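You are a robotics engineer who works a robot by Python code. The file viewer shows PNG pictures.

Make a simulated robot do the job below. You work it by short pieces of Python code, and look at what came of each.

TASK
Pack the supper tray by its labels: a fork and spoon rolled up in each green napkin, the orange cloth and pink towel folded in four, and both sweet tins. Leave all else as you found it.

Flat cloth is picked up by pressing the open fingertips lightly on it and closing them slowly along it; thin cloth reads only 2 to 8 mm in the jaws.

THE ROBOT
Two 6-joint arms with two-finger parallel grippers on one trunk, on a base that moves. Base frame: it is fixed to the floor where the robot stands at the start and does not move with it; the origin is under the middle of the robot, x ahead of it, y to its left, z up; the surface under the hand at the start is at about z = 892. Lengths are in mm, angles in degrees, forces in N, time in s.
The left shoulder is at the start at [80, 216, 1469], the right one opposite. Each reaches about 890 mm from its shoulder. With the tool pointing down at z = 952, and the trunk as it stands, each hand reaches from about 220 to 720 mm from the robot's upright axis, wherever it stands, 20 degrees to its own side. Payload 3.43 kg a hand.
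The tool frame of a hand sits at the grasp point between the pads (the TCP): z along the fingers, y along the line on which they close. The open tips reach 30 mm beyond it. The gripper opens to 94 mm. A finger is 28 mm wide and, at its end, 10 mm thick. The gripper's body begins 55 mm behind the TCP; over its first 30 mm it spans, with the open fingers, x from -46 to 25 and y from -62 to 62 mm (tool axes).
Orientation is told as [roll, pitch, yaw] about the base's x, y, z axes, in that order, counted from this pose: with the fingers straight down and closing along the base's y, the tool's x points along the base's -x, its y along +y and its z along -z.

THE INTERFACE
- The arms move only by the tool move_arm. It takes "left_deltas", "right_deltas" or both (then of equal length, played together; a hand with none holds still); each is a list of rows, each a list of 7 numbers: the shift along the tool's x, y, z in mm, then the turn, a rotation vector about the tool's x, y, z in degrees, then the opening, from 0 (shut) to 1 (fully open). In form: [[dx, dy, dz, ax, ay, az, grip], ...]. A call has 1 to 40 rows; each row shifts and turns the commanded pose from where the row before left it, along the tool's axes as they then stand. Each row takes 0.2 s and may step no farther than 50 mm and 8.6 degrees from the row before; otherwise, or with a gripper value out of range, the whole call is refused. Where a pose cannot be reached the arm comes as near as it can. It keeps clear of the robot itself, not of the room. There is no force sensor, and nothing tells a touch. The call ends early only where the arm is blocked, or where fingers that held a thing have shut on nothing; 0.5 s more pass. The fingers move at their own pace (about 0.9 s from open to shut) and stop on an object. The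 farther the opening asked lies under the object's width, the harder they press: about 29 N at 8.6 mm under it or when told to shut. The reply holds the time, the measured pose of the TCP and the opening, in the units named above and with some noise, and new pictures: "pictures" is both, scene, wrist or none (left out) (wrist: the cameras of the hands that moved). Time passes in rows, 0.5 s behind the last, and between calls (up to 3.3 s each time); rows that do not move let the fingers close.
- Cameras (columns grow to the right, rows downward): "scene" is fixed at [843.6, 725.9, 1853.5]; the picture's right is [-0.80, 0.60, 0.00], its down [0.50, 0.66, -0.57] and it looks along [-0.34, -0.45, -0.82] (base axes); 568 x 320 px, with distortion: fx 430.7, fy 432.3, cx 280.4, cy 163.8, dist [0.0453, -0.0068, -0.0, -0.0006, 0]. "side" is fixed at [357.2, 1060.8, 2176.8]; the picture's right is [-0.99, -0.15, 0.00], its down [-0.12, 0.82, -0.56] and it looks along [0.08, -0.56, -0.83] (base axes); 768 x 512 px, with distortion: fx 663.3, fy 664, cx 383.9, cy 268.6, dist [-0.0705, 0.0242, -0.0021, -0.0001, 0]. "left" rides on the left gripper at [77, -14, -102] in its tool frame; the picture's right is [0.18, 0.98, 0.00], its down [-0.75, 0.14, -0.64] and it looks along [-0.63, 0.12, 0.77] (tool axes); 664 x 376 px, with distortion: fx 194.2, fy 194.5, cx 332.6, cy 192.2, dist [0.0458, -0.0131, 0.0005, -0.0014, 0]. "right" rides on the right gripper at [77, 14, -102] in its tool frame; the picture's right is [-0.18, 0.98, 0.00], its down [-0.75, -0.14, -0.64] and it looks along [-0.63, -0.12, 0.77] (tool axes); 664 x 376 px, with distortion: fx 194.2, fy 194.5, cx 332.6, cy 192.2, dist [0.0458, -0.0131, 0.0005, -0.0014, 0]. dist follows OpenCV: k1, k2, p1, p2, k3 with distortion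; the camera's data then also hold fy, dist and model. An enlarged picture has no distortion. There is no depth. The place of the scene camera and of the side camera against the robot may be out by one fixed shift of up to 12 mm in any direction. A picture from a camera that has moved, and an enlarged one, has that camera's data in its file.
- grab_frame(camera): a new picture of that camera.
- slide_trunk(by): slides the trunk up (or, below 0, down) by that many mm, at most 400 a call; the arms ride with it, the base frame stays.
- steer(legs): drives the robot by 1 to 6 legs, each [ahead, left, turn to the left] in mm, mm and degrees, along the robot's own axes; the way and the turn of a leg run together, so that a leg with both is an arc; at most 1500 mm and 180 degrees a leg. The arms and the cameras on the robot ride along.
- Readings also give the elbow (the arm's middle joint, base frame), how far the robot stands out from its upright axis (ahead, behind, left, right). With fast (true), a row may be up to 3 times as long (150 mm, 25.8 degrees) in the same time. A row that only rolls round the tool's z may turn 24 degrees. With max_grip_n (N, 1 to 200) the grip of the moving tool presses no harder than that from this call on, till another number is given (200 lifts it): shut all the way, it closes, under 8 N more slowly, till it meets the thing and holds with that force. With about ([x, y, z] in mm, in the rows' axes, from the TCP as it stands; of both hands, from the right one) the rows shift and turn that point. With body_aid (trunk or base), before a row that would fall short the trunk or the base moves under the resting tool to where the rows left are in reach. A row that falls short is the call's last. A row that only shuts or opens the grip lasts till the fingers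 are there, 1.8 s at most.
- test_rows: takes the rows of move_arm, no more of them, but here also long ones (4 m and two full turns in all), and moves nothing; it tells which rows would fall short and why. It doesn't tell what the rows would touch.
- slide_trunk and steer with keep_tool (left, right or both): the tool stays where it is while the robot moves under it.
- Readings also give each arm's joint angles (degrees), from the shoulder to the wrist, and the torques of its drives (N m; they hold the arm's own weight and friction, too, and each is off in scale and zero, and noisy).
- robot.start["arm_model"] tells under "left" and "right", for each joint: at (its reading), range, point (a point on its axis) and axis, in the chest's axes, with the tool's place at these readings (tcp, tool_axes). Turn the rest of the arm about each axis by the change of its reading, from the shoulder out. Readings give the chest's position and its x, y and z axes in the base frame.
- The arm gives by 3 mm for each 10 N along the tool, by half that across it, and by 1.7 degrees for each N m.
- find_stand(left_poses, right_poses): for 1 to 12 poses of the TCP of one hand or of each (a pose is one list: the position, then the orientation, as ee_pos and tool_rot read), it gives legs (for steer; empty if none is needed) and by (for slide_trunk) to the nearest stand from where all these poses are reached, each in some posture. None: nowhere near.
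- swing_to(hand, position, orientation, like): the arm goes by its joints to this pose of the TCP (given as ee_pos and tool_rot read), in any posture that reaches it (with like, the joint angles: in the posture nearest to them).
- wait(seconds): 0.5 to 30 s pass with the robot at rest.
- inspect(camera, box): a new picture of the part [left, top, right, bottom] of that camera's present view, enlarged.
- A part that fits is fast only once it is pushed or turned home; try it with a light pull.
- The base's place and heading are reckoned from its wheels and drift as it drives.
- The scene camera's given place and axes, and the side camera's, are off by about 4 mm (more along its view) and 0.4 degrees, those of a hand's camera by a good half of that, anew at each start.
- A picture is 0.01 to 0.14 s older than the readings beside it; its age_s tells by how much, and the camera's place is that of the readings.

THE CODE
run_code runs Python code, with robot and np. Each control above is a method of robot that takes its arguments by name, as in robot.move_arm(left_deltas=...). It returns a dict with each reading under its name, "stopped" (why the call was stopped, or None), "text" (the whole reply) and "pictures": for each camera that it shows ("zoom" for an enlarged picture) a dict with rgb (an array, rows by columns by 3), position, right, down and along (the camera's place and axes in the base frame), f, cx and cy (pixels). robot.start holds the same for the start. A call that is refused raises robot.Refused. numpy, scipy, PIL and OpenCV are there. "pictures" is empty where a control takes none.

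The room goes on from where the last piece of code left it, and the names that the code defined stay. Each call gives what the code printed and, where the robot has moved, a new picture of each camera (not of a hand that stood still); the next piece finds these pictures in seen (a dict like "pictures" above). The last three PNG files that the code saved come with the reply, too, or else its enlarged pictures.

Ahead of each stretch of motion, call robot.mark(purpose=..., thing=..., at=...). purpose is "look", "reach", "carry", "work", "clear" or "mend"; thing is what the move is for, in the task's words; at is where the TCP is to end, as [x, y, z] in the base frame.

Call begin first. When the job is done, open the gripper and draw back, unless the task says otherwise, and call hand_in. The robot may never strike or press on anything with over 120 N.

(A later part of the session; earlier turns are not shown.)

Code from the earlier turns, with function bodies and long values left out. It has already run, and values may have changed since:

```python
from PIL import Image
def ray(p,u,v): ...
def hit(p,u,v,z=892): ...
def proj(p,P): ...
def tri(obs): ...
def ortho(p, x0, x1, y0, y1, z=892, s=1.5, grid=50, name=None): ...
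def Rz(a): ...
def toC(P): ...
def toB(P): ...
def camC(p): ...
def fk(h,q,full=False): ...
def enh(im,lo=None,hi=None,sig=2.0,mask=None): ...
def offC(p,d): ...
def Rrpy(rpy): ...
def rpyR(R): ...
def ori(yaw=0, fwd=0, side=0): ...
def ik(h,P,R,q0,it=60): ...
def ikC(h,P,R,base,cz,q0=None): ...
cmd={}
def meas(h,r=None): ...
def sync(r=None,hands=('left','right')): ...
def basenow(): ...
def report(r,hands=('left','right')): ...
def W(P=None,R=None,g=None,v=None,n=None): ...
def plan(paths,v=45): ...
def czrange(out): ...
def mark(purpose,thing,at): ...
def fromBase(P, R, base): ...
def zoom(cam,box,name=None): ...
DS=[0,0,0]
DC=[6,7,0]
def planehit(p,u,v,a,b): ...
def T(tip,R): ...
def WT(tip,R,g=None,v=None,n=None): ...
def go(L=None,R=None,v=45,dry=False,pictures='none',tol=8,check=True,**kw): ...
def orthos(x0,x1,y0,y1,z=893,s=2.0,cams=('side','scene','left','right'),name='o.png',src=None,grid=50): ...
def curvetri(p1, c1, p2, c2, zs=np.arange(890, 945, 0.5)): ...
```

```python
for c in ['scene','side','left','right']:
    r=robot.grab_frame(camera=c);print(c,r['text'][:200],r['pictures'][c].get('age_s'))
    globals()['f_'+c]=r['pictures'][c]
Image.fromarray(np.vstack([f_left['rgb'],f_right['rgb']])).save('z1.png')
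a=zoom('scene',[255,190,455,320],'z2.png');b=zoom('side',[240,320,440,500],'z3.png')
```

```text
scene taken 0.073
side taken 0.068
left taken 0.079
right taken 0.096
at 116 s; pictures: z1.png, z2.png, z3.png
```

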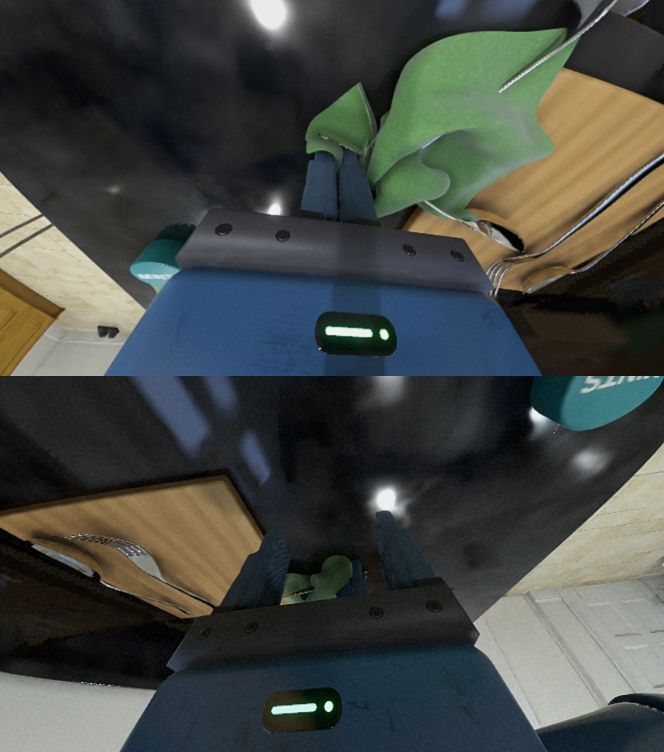

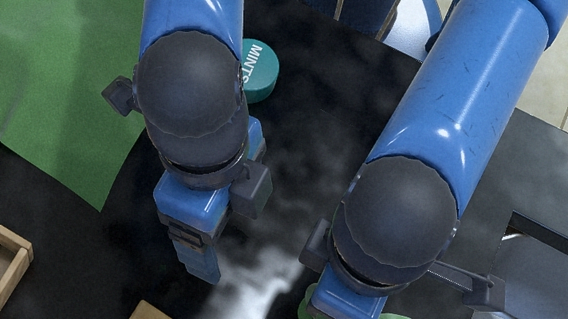

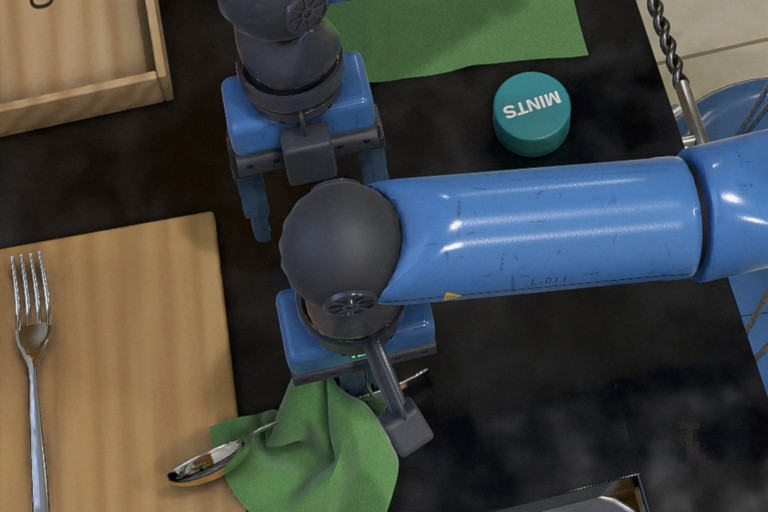

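```python
mark('mend','green napkin',[715,345,955])
go(L=[WT([726,402,922],ori(-90,0),n=1),WT([715,345,925],ori(-90,2),v=20)],R=[WT([728,280,960],ori(90,0,14),n=1),WT([700,170,975],ori(90,8,8),v=40)],tol=25,check=False)
a=zoom('scene',[255,190,455,320],'z2.png');b=zoom('side',[220,330,460,512],'z3.png')
```

```text
t 118.3 stopped: None | base [166.  230.3  -6. ] cz 1448.5
  left [714.2 345.5 955.2] err [0.3 0.5 0.2] rot err [ 0.  -0.1 -0. ] gap 6.1 q [-5.7, 15.0, 0.0, 91.0, -0.4, -104.0, -78.4] tq [0.49, 12.09, -0.94, 6.4, 0.07, -0.02, -0.13]
  right [ 695.9  166.  1004.6] err [-0.   0.2  0.2] rot err [ 0.1  0.2 -0.1] gap 71.8 q [-22.4, 19.2, 0.0, 93.4, 5.7, -102.7, -72.4] tq [0.53, 14.46, -0.12, 6.92, 0.09, 0.23, -0.02]
at 119 s; pictures: scene, right, left, side, z2.png, z3.png
```

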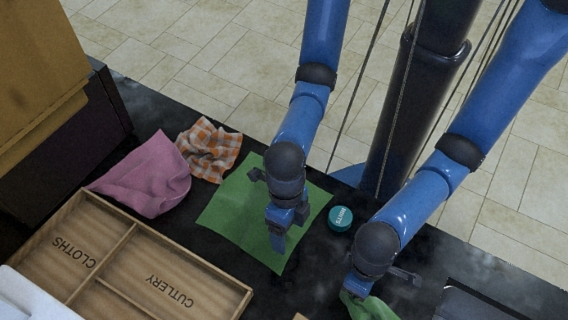

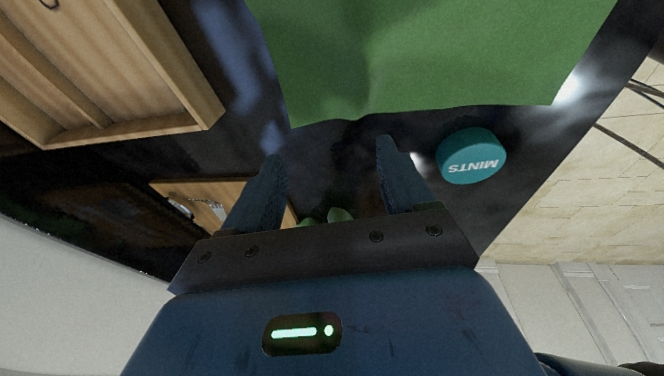

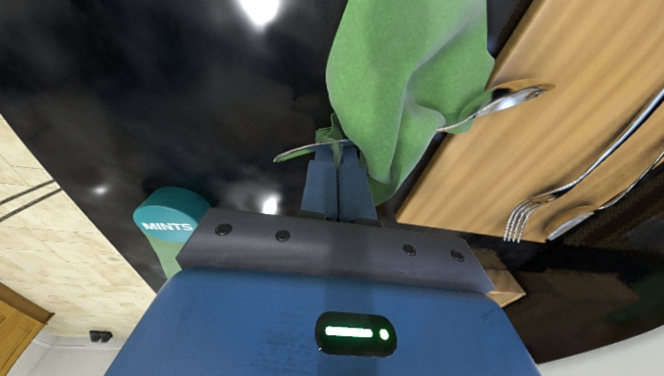

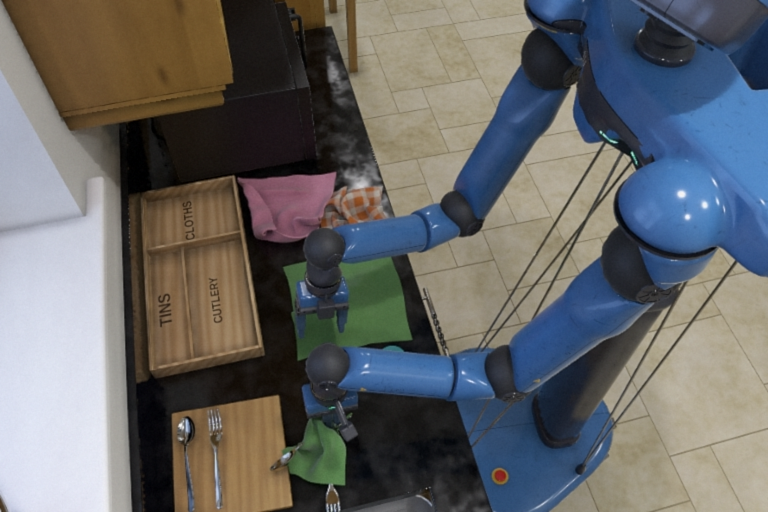

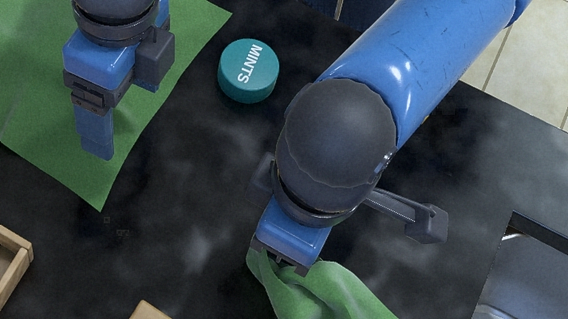

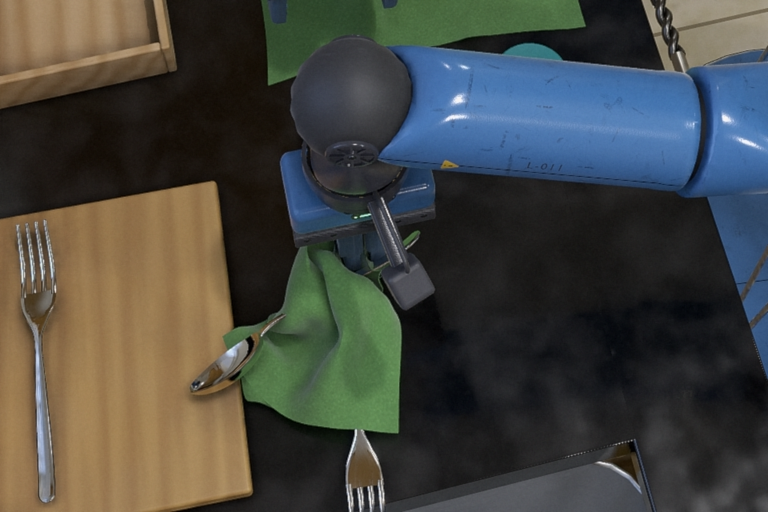

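```python
a=zoom('side',[262,405,372,512],'z1.png');b=zoom('left',[255,60,565,230],'z2.png');c=zoom('left',[300,0,560,130],'z3.png')
```

```text
at 121 s; pictures: z1.png, z2.png, z3.png
```

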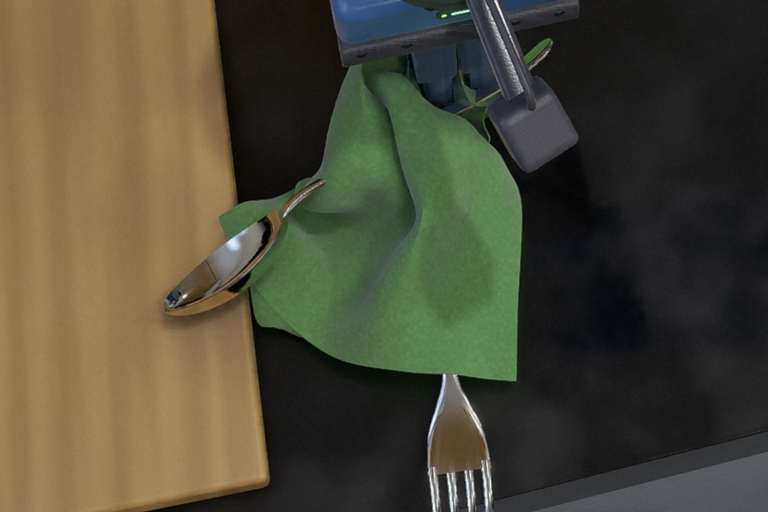

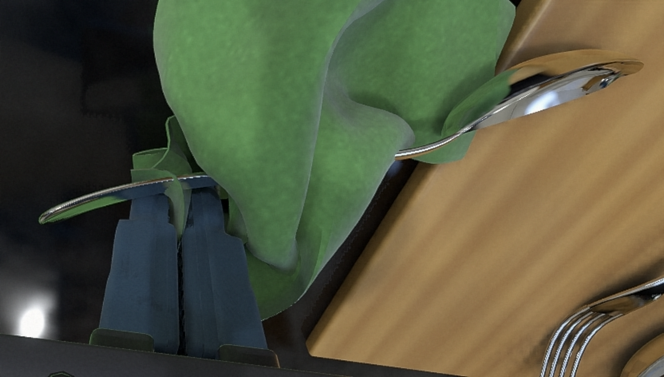

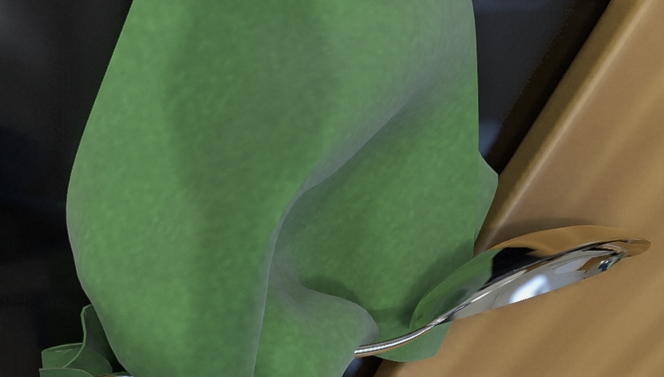

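```python
A,B=offC(a,DS),camC(b)
print('tip',tri([(A,166,305),(B,640,66)]),'neck',tri([(A,282,213),(B,468,130)]),'end',tri([(A,550,42),(B,41,221)]))
print('fork neck',hit(A,450,376,905),hit(A,462,510,900))
mark('mend','spoon',[810,415,990])
go(L=[WT([714,345,917],ori(-90,2),n=1)])
go(L=[W(g=34)],max_grip_n=20)
go(L=[WT([722,350,958],ori(-96,4),36),WT([812,418,962],ori(-150,4),50)],R=[WT([695,190,975],ori(80,8,6),50),WT([660,270,970],ori(35,8,0),36)],v=35)
a=zoom('side',[250,385,400,512],'z1.png');b=zoom('left',[150,0,520,230],'z2.png');c=zoom('right',[200,40,560,260],'z3.png')
```

```text
tip (array([848.3, 417. , 918.8]), [1.5, 1.5]) neck (array([795.9, 394.2, 932.6]), [0.6, 0.6]) end (array([674.7, 353.4, 949.1]), [0.0, 0.0])
fork neck [741.7 466.3 905. ] [747.  517.9 900. ]
t 121.3 stopped: None | base [166.  230.3  -6. ] cz 1448.5
  left [712.6 345.3 947. ] err [-0.3  0.3  0. ] rot err [ 0.  -0.1 -0. ] gap 6.1 q [-5.7, 14.6, 0.0, 90.1, -0.4, -102.7, -78.3] tq [0.09, 12.23, -1.32, 6.63, 0.11, 0.04, -0.09]
t 122.2 stopped: None | base [166.  230.3  -6. ] cz 1448.5
  left [713.  345.4 946.8] err [ 0.   0.4 -0.2] rot err [ 0.  -0.1 -0. ] gap 34.1 q [-5.7, 14.6, 0.0, 90.0, -0.4, -102.6, -78.3] tq [0.14, 12.39, -1.29, 6.57, 0.05, 0.0, -0.08]
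t 125.7 stopped: None | base [166.  230.3  -6. ] cz 1448.5
  left [809.  417.8 991.8] err [-0.9 -0.2 -0.1] rot err [-0.1  0.1  0.1] gap 51.0 q [4.1, 29.1, 0.0, 76.0, -0.1, -101.2, -147.9] tq [0.12, 15.66, -0.75, 6.41, 0.09, -0.01, -0.06]
  right [655.2 269.6 999.8] err [-0.6 -0.4  0.1] rot err [-0.2 -0.1 -0.2] gap 35.8 q [-39.3, 21.8, 0.0, 88.8, -4.7, -103.9, -3.0] tq [0.21, 15.41, -0.22, 7.04, -0.11, 0.06, 0.0]
at 126 s; pictures: scene, right, left, side, z1.png, z2.png, z3.png
```

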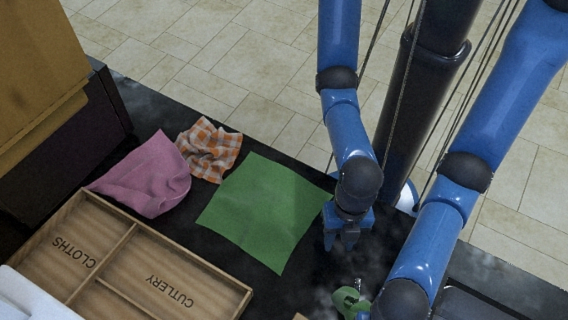

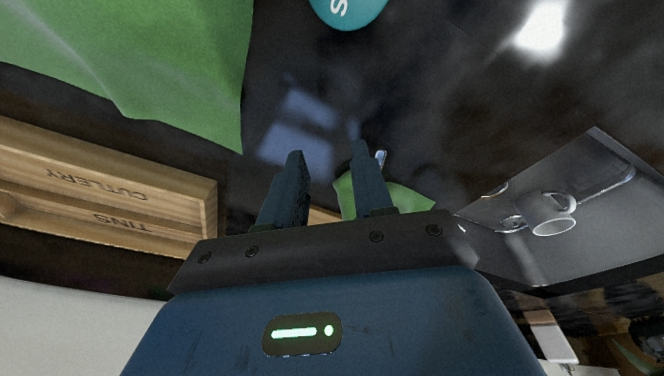

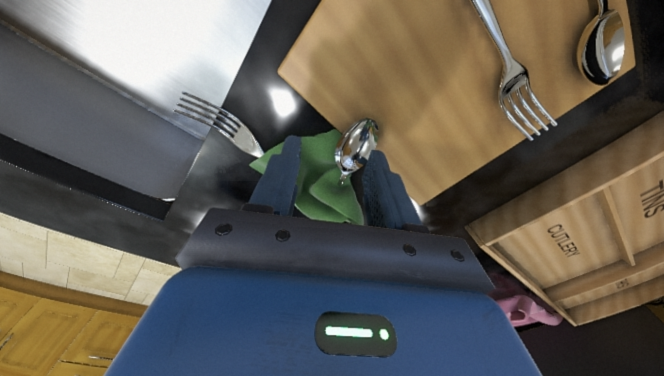

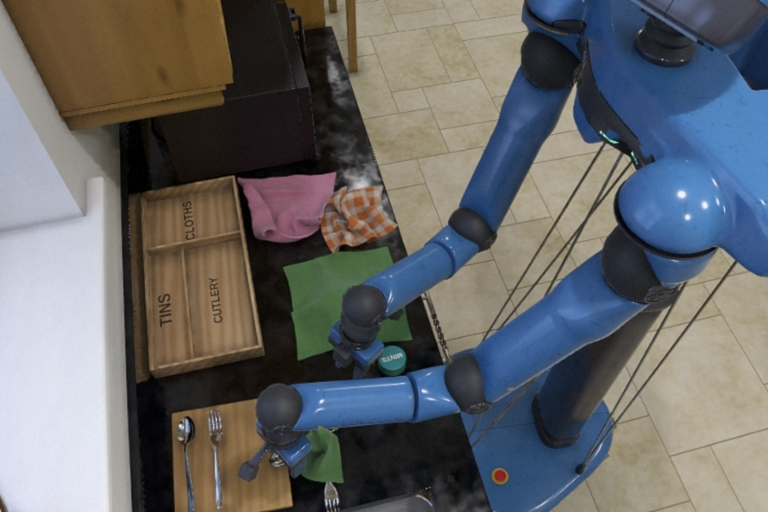

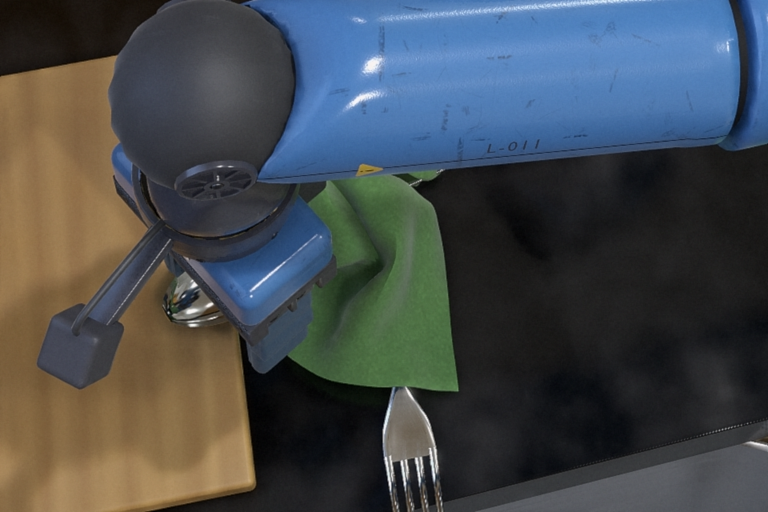

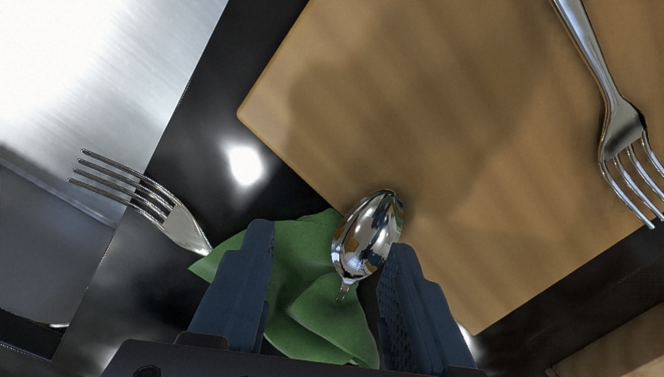

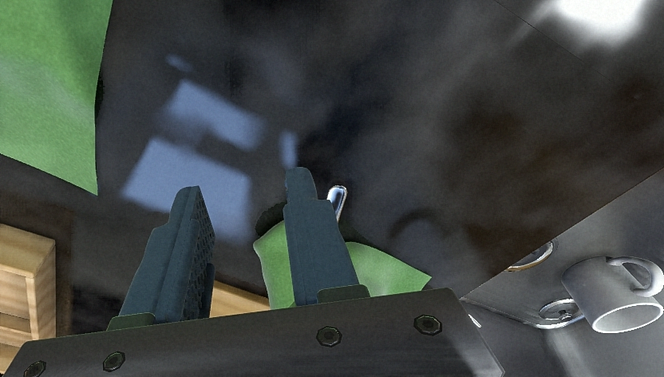

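```python
A,B,C_=offC(a,DS),camC(b),camC(c)
d=zoom('scene',[320,265,400,320],'z1.png');D=offC(d,DC)
print('tip',tri([(A,165,303),(B,389,190)]))
for z in (910,915):
    print('rim',hit(B,331,250,z),hit(B,404,215,z),'neck',hit(B,345,288,z+8))
print('end',tri([(C_,339,187),(offC(seen['scene'],DC),358,278)]))
print('board',hit(B,237,114,902),hit(B,473,334,902))
orthos(640,880,300,560,z=905,s=2.3,cams=('side','scene','left','right'))
```

```text
tip (array([847.7, 401.9, 920.6]), [2.4, 2.4])
rim [797.8 401.5 910. ] [842.7 382.8 910. ] neck [785.8 379.4 918. ]
rim [799.5 403.3 915. ] [843.2 385.1 915. ] neck [787.9 381.9 923. ]
end (array([675. , 337.3, 893.2]), [1.7, 1.7])
board [821.9 485.7 902. ] [812.2 260.  902. ]
at 126 s; pictures: z1.png, o.png
```

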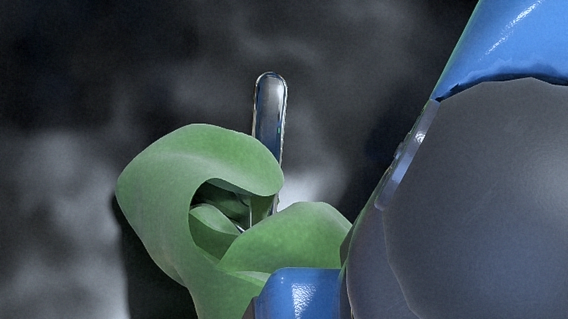

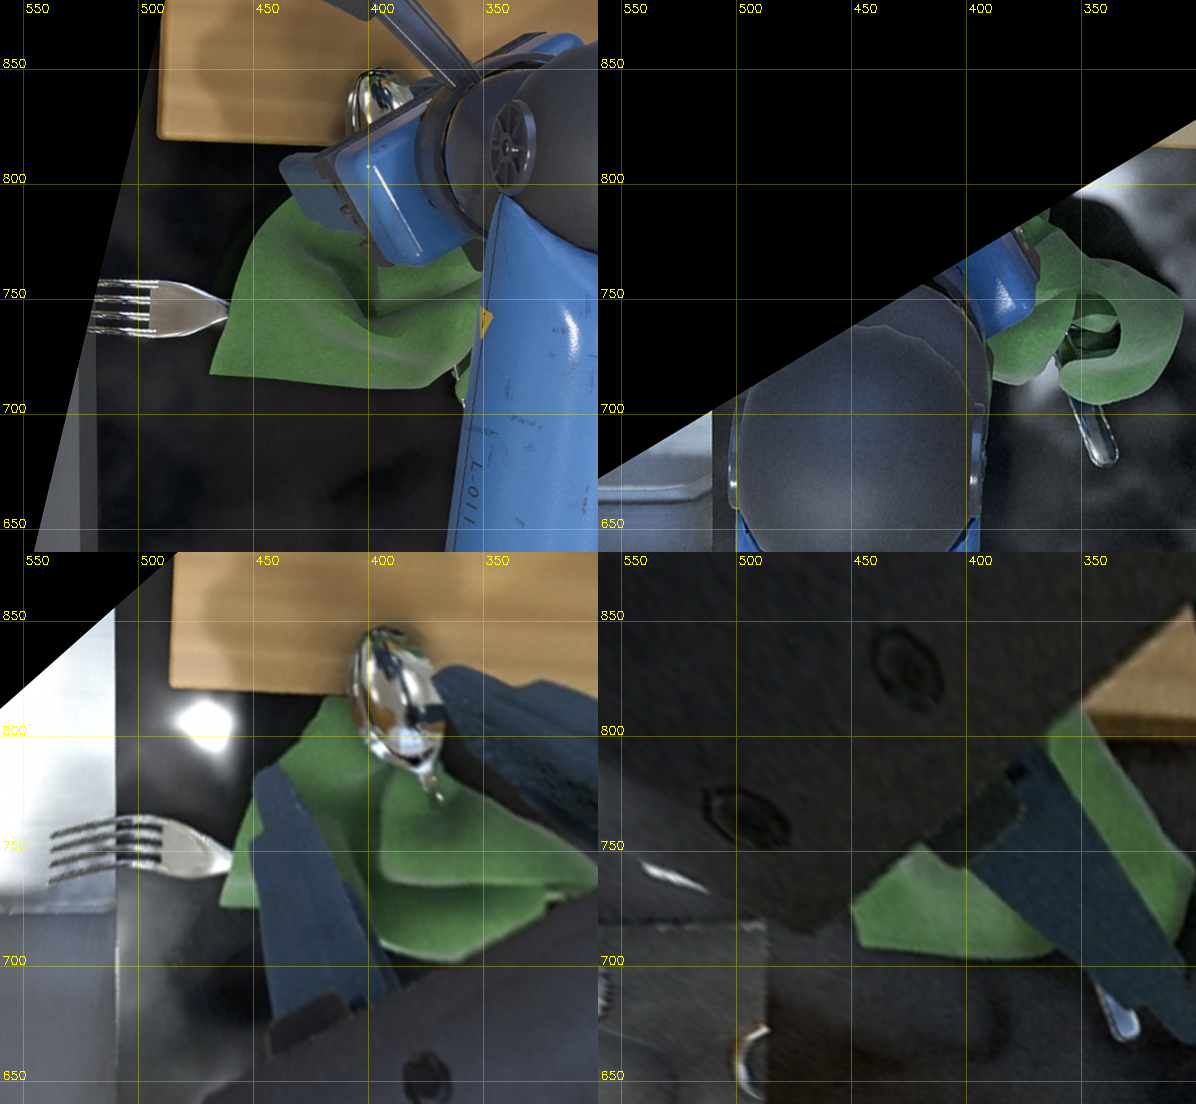

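```python
RLs=ori(-160,0);RRs=ori(20,24)
mark('mend','spoon',[827,393,936])
go(L=[WT([826,396,940],ori(-158,1),52),WT([827,393,906],RLs,52,v=18)],R=[WT([715,305,950],ori(22,20),40),WT([738,318,900],RRs,40,v=20)])
go(L=[W(g=0)],R=[W(g=0)],max_grip_n=20)
a=zoom('scene',[300,240,420,320],'z1.png');b=zoom('left',[180,30,480,230],'z2.png');c=zoom('right',[200,40,500,240],'z3.png')
```

```text
t 128.0 stopped: None | base [166.  230.3  -6. ] cz 1448.5
  left [826.2 392.5 936.1] err [-0.8 -0.5  0.1] rot err [-0.  -0.2  0.1] gap 51.0 q [1.6, 35.1, 0.0, 55.8, 0.0, -90.6, -155.4] tq [0.45, 17.48, -0.9, 6.14, 0.08, 0.0, -0.11]
  right [725.7 317.7 930. ] err [-0.1 -0.3  2.6] rot err [ 0.3 -0.1  0.3] gap 39.7 q [-42.6, 27.6, 0.0, 64.1, -14.5, -72.2, 18.4] tq [-0.02, 14.81, -0.12, 5.48, -0.06, 0.02, -0.03]
t 130.0 stopped: None | base [166.  230.3  -6. ] cz 1448.5
  left [826.1 392.6 935.7] err [-0.9 -0.4 -0.3] rot err [-0.1 -0.4  0.3] gap 37.9 q [1.6, 35.0, 0.0, 55.8, 0.1, -90.5, -155.2] tq [0.62, 16.73, -0.64, 6.07, -0.13, -0.1, -0.21]
  right [725.2 318.2 930.2] err [-0.6  0.2  2.8] rot err [ 0.3 -0.2  0.3] gap 2.9 q [-42.7, 27.5, 0.0, 64.3, -14.5, -72.2, 18.5] tq [1.55, 14.46, -0.1, 5.57, -0.31, 0.01, -0.02]
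at 131 s; pictures: scene, right, left, side, z1.png, z2.png, z3.png
```

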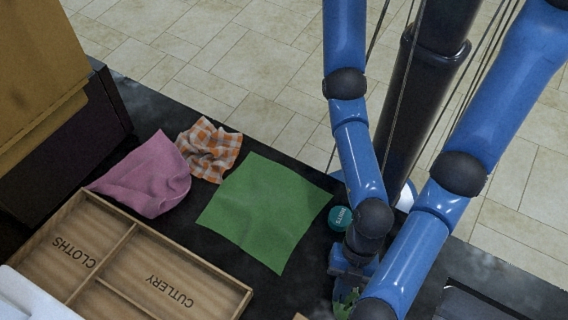

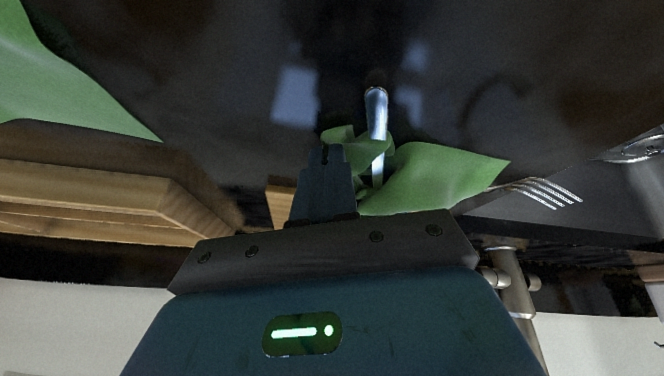

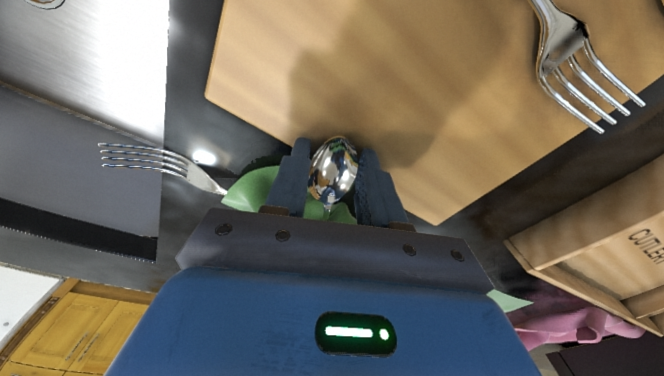

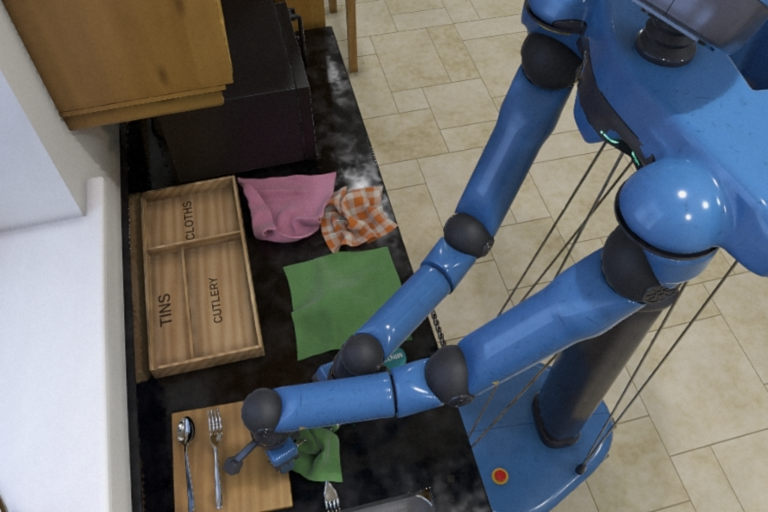

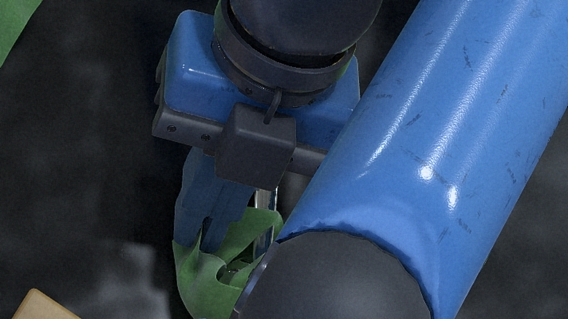

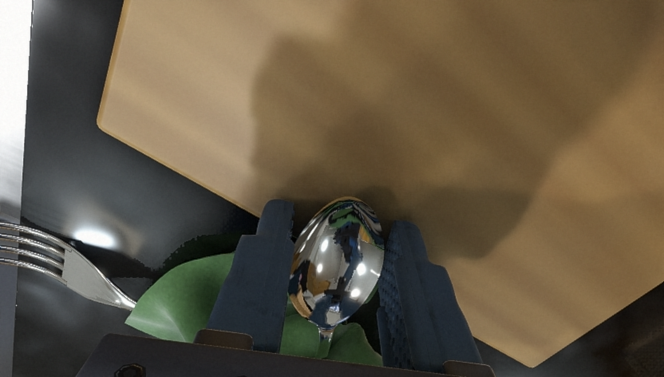

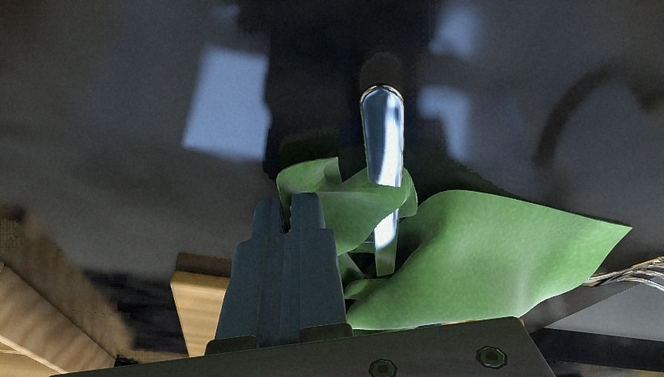

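```python
go(L=[WT([836,396,914],RLs),WT([864,406,920],RLs)],R=[WT([722,314,908],RRs),WT([650,295,915],RRs)],v=12)
a=zoom('scene',[290,210,430,320],'z1.png');b=zoom('side',[240,370,420,512],'z2.png');c=zoom('right',[200,40,500,240],'z3.png')
```

```text
t 136.2 stopped: None | base [166.  230.3  -6. ] cz 1448.5
  left [863.8 406.1 950.1] err [-0.2  0.1  0.1] rot err [-0.1 -0.3  0.2] gap 37.6 q [3.2, 44.0, 0.0, 42.1, 0.1, -85.8, -156.9] tq [0.76, 19.14, -0.75, 6.67, 0.01, 0.02, -0.07]
  right [637.5 294.2 942.9] err [-0.3 -0.8  0.5] rot err [0.1 0.1 0.2] gap 2.9 q [-47.1, 13.1, 0.0, 88.4, -15.3, -83.1, 20.2] tq [0.48, 13.23, -0.25, 6.94, -0.28, 0.03, -0.02]
at 136 s; pictures: scene, right, left, side, z1.png, z2.png, z3.png
```

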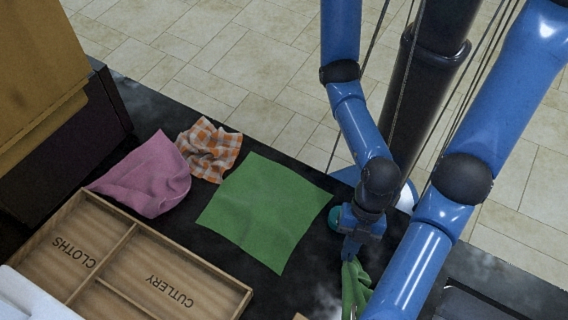

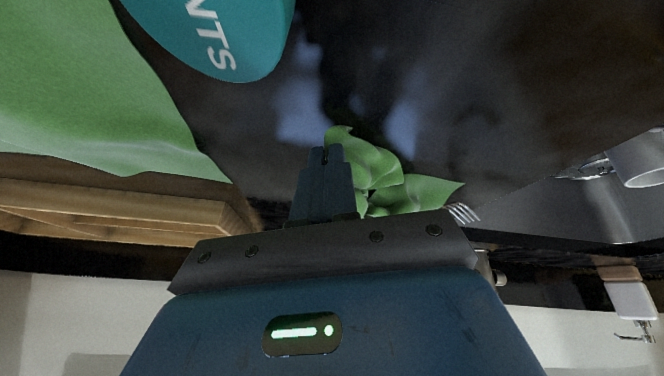

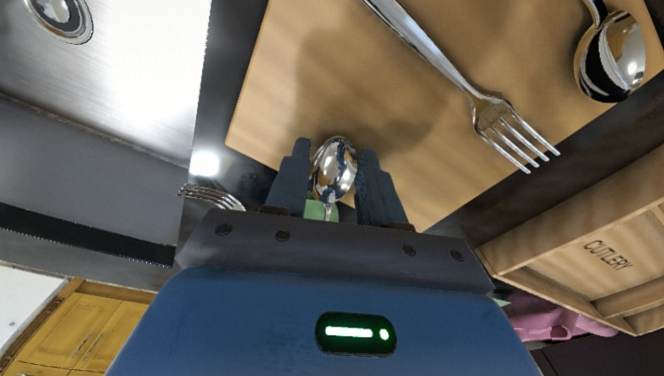

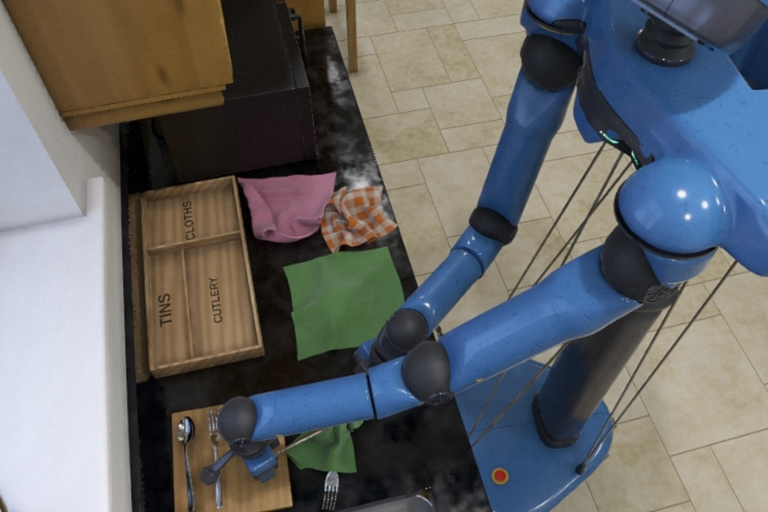

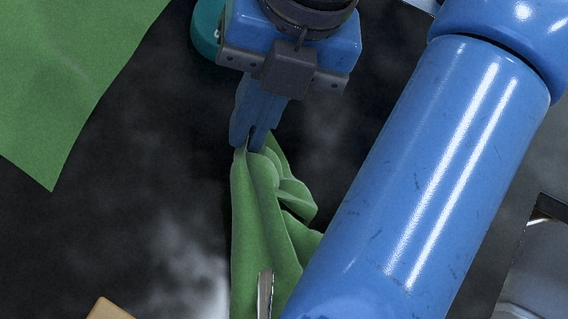

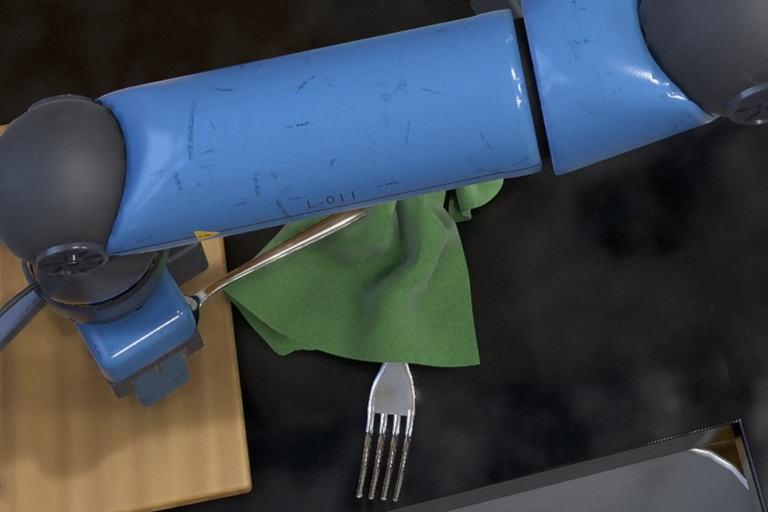

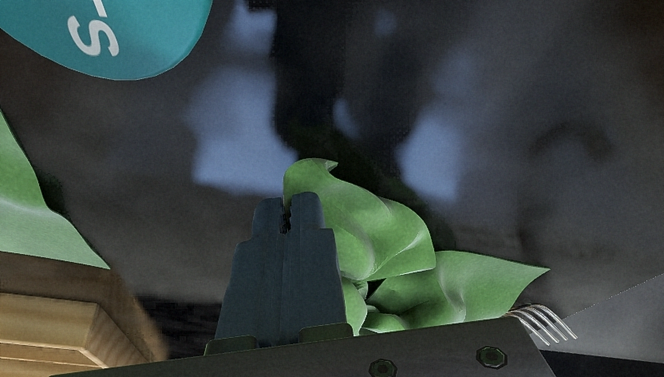

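```python
B=offC(b,DS)
print('tines',hit(B,359,497,906),hit(B,396,501,906),'head',hit(B,391,413,896),hit(B,394,365,902))
mark('mend','spoon',[862,440,937])
Rb=ori(-92,3,-4.5)
go(L=[WT([864,412,945],ori(-150,3,-2),v=20),WT([862,438,935],ori(-95,3,-4.5)),WT([862,440,907.5],Rb,v=14)])
go(L=[W(g=50)])
mark('mend','fork',[742,482,975])
go(L=[WT([850,445,938],ori(-90,3,-2),46,v=20),WT([744,482,942],ori(-86,2),40)])
a=zoom('left',[180,30,480,230],'z1.png');b=zoom('side',[240,370,420,512],'z2.png')
```

```text
tines [765.2 508.6 906. ] [746.6 515.1 906. ] head [740.7 466.5 896. ] [734.2 443.2 902. ]
t 138.4 stopped: stopped in row 7 (left hand): the held thing left the tool; the commanded pose is now the measured one | base [166.  230.3  -6. ] cz 1448.5
  left [860.5 432.9 970.6] err [ 0.1 -9.5 33.2] rot err [  2.   -1.5 -22.9] gap 0.0 q [7.0, 39.9, 0.0, 53.3, 3.7, -90.5, -115.9] tq [0.51, 18.44, -1.12, 5.96, 0.23, 0.02, -0.02]
time_s: 138.4
left_ee_pos: [635.7, 723.7, 970.6]
left_tool_rot: [4.1, -2.1, -93.2]
left_finger_gap: 0.0
left_joint angles: [7.0, 39.9, 0.0, 53.3, 3.7, -90.5, -115.9]
left_joint torques: [0.51, 18.44, -1.12, 5.96, 0.23, 0.02, -0.02]
left_elbow: [328.0, 607.0, 1194.0]
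right_ee_pos: [480.5, 511.9, 943.3]
right_tool_rot: [-8.5, -22.3, 43.9]
right_finger_gap: 2.9
right_joint angles: [-47.1, 13.1, 0.0, 88.4, -15.4, -83.2, 20.2]
right_joint torques: [0.27, 13.35, -0.03, 7.46, -0.32, 0.32, 0.02]
right_elbow: [259.0, 196.0, 1104.0]
left joints allow a turn about the tool's z of: [50.0, -280.0]
trunk travel left (down, up): [-780.0, 60.0]
robot x, y, heading: [67.6, 275.7, 16.0]
stands out: [720.0, 410.0, 380.0, 340.0]
chest position: [70.0, 276.4, 1448.5]
chest axes: [[0.9615, 0.2747, -0.0002], [-0.2747, 0.9615, -0.0001], [0.0001, 0.0001, 1.0]]
stopped in row 7 (left hand): the held thing left the tool; the commanded pose is now the measured one
Traceback (most recent call last):
  File "code58", line 6, in <module>
    go(L=[WT([864,412,945],ori(-150,3,-2),v=20),WT([862,438,935],ori(-95,3,-4.5)),WT([862,440,907.5],Rb,v=14)])
    ~~^^^^^^^^^^^^^^^^^^^^^^^^^^^^^^^^^^^^^^^^^^^^^^^^^^^^^^^^^^^^^^^^^^^^^^^^^^^^^^^^^^^^^^^^^^^^^^^^^^^^^^^^^
  File "code19", line 25, in go
    report(r,list(rows));print(r['text']);sync(r,list(rows));raise RuntimeError('stopped or short')
                                                             ^^^^^^^^^^^^^^^^^^^^^^^^^^^^^^^^^^^^^^
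RuntimeError: stopped or short
at 139 s; pictures: scene, left, side
```

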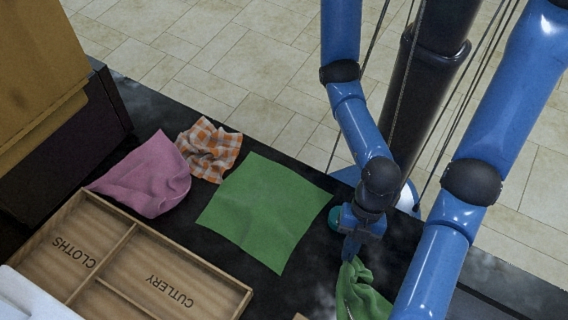

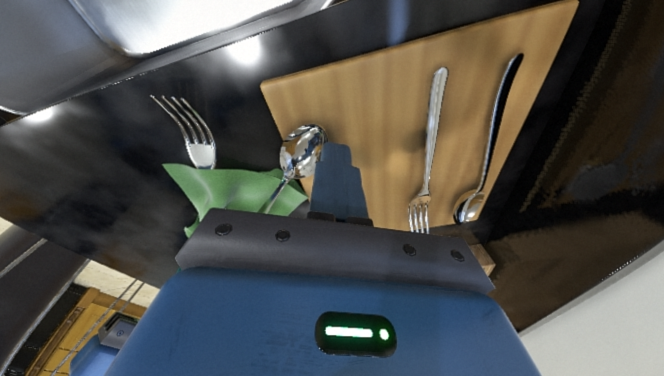

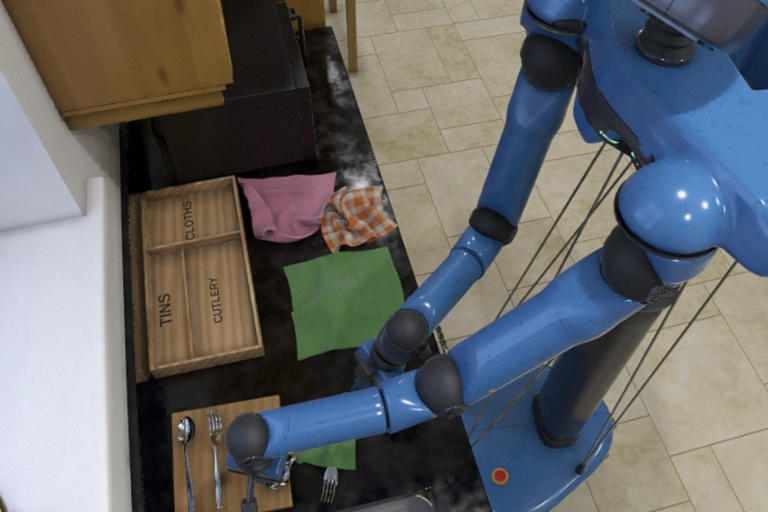

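```python
a=zoom('left',[130,70,380,240],'z1.png');b=zoom('side',[240,420,380,512],'z2.png');c=zoom('right',[300,100,500,240],'z3.png')
```

```text
at 139 s; pictures: z1.png, z2.png, z3.png
```

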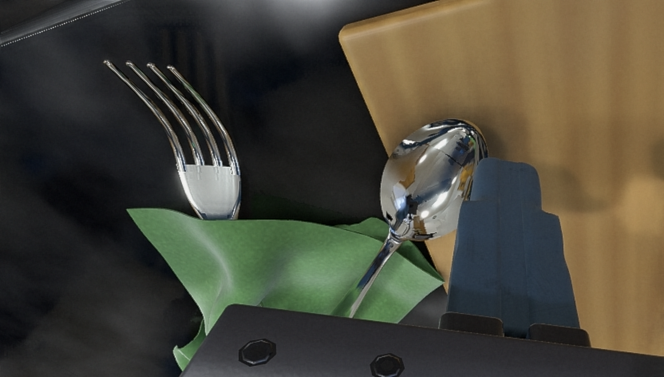

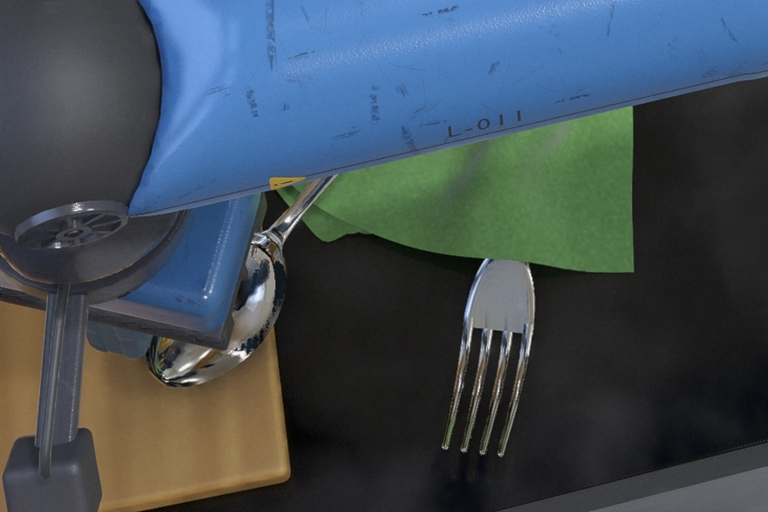

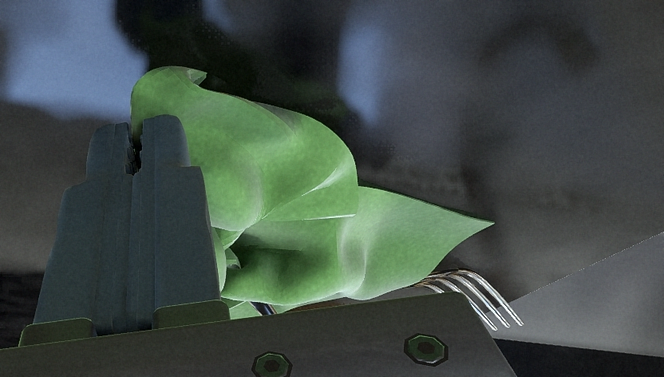

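```python
A,B=camC(a),offC(b,DS)
print('neck',tri([(A,393,243),(B,277,237)]),'tip',tri([(A,462,122),(B,168,386)]))
print('tine',tri([(A,105,61),(B,500,455)]),'head',tri([(A,182,165),(B,532,333)]))
cmd['left'][2]=0.0
mark('mend','green napkin',[545,312,950])
go(L=[WT([840,420,955],ori(-122,2),20),WT([800,390,958],ori(-126,2),26)],R=[WT([610,300,925],ori(20,18)),WT([540,312,925],ori(20,10))],v=18)
a=zoom('left',[130,30,450,240],'z1.png');b=zoom('side',[240,370,440,512],'z2.png');c=zoom('scene',[300,200,460,320],'z3.png')
```

```text
neck (array([810.9, 412.6, 922.9]), [1.2, 1.2]) tip (array([855.2, 455.1, 922.6]), [1.1, 1.1])
tine (array([747.8, 501.1, 909.1]), [0.7, 0.7]) head (array([729.2, 456.6, 890.9]), [1.1, 1.1])
t 140.6 stopped: None | base [166.  230.3  -6. ] cz 1448.5
  left [798.8 389.9 987.9] err [-0.1 -0.1 -0.1] rot err [-0.1  0.1  0.2] gap 24.3 q [1.0, 28.7, 0.0, 76.0, -0.1, -102.7, -120.8] tq [0.51, 16.17, -0.92, 5.91, 0.11, -0.02, -0.11]
  right [534.  311.3 955.2] err [-0.8 -0.7  0.7] rot err [-0.1  0.1  0.2] gap 2.9 q [-54.1, 9.3, 0.0, 98.3, -7.5, -100.8, 26.0] tq [0.57, 12.24, -0.11, 6.85, -0.08, 0.06, -0.03]
at 141 s; pictures: scene, right, left, side, z1.png, z2.png, z3.png
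```

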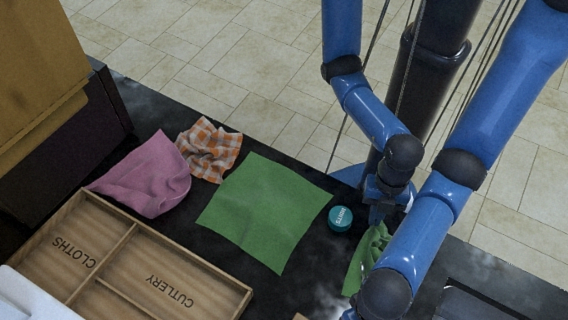

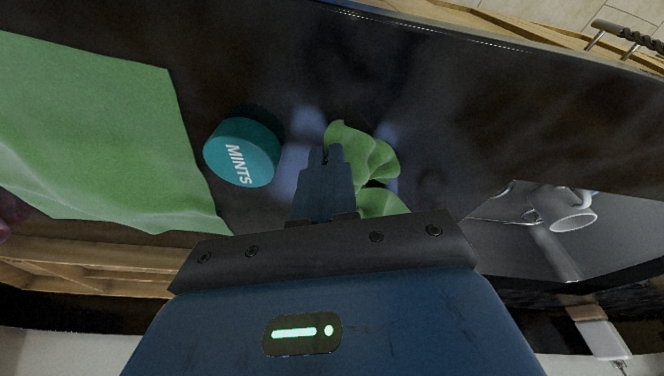

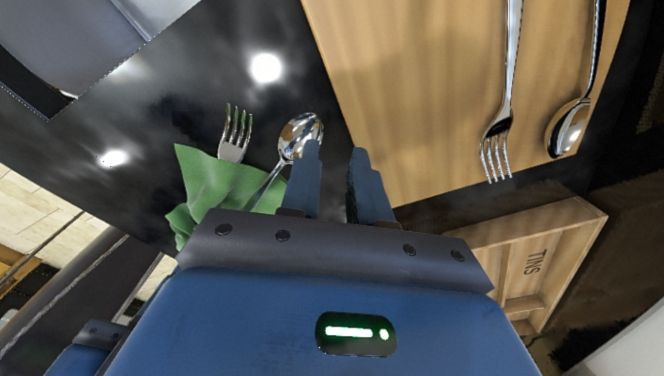

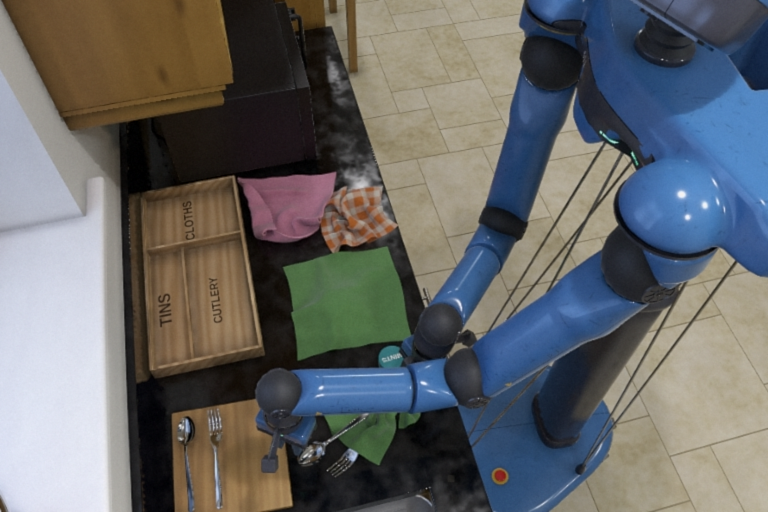

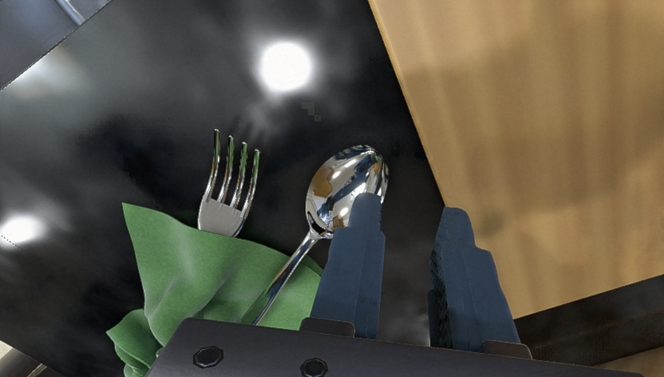

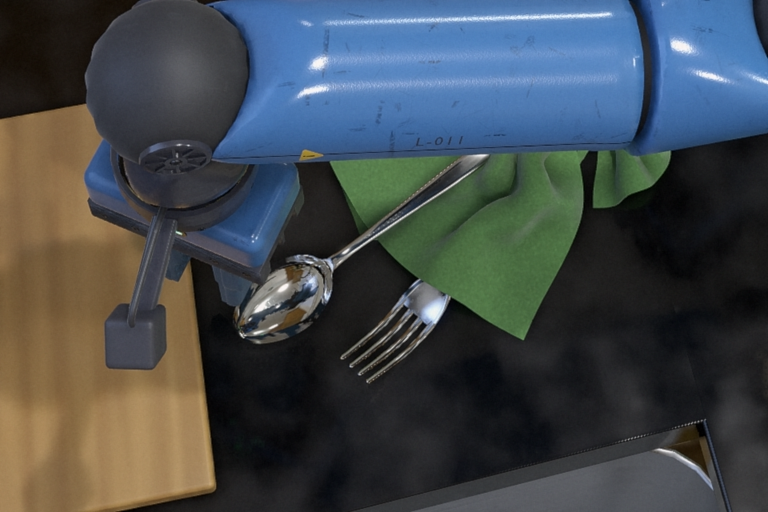

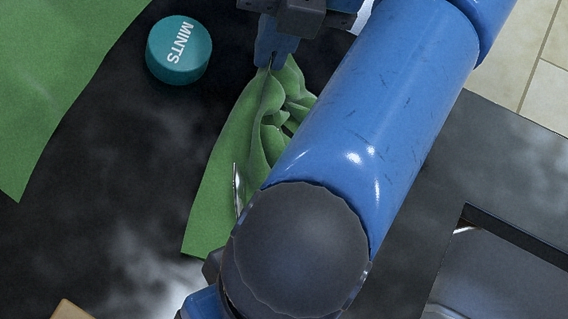

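```python
A,B=camC(a),offC(b,DS)
print('neck',tri([(A,314,234),(B,333,261)]),'tip',tri([(A,375,149),(B,237,333)]))
print('handle');curvetri(A,[(300,252),(285,273),(265,303)],B,[(333,261),(370,235),(410,205),(450,176),(480,156)])
print('cloth edge');curvetri(A,[(124,204),(160,213),(198,228),(237,237),(275,249),(305,257),(320,270)],B,[(524,340),(490,321),(452,298),(420,280),(395,260),(377,240),(362,222),(345,190),(332,163)])
print('tines',tri([(A,216,130),(B,367,382)]),tri([(A,257,150),(B,342,358)]),'head',tri([(A,200,205),(B,438,325)]))
```

```text
neck (array([736.9, 382.7, 901. ]), [0.3, 0.3]) tip (array([795.4, 413.2, 909.1]), [0.3, 0.3])
handle
   (300, 252) [722.6 376.8 902.5] 0.2
   (285, 273) [701.4 365.5 898. ] 0.0
   (265, 303) [666.  345.6 890. ] 1.1
cloth edge
   (124, 204) [645.6 445.3 893. ] 0.3
   (160, 213) [659.8 432.2 893.5] 0.4
   (198, 228) [678.9 416.9 902. ] 0.2
   (237, 237) [693.9 401.6 900.5] 0.2
   (275, 249) [705.8 382.6 895.5] 0.3
   (305, 257) [716.2 366.4 890. ] 4.4
   (320, 270) [719.1 352.9 890. ] 0.7
tines (array([731.1, 454.6, 907.5]), [0.5, 0.5]) (array([741.9, 438.5, 906.7]), [0.4, 0.4]) head (array([686.8, 427.8, 895.3]), [1.7, 1.7])
at 141 s; pictures: none, as the robot has not moved
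```

```python
A0=A
mark('mend','spoon',[724,377,932])
Rn=ori(-152,2)
go(L=[WT([726,378,940],Rn,24)],v=35)
a=zoom('left',[200,30,460,230],'z1.png');c=zoom('right',[280,90,480,240],'z3.png')
```

```text
t 141.9 stopped: None | base [166.  230.3  -6. ] cz 1448.5
  left [724.6 377.9 970.3] err [-0.3 -0.1  0.3] rot err [-0.1 -0.3 -0.1] gap 24.3 q [-1.3, 16.2, 0.0, 92.1, -0.2, -106.0, -144.8] tq [-0.42, 12.16, -1.28, 6.64, 0.18, -0.1, -0.03]
at 142 s; pictures: scene, left, side, z1.png, z3.png
```

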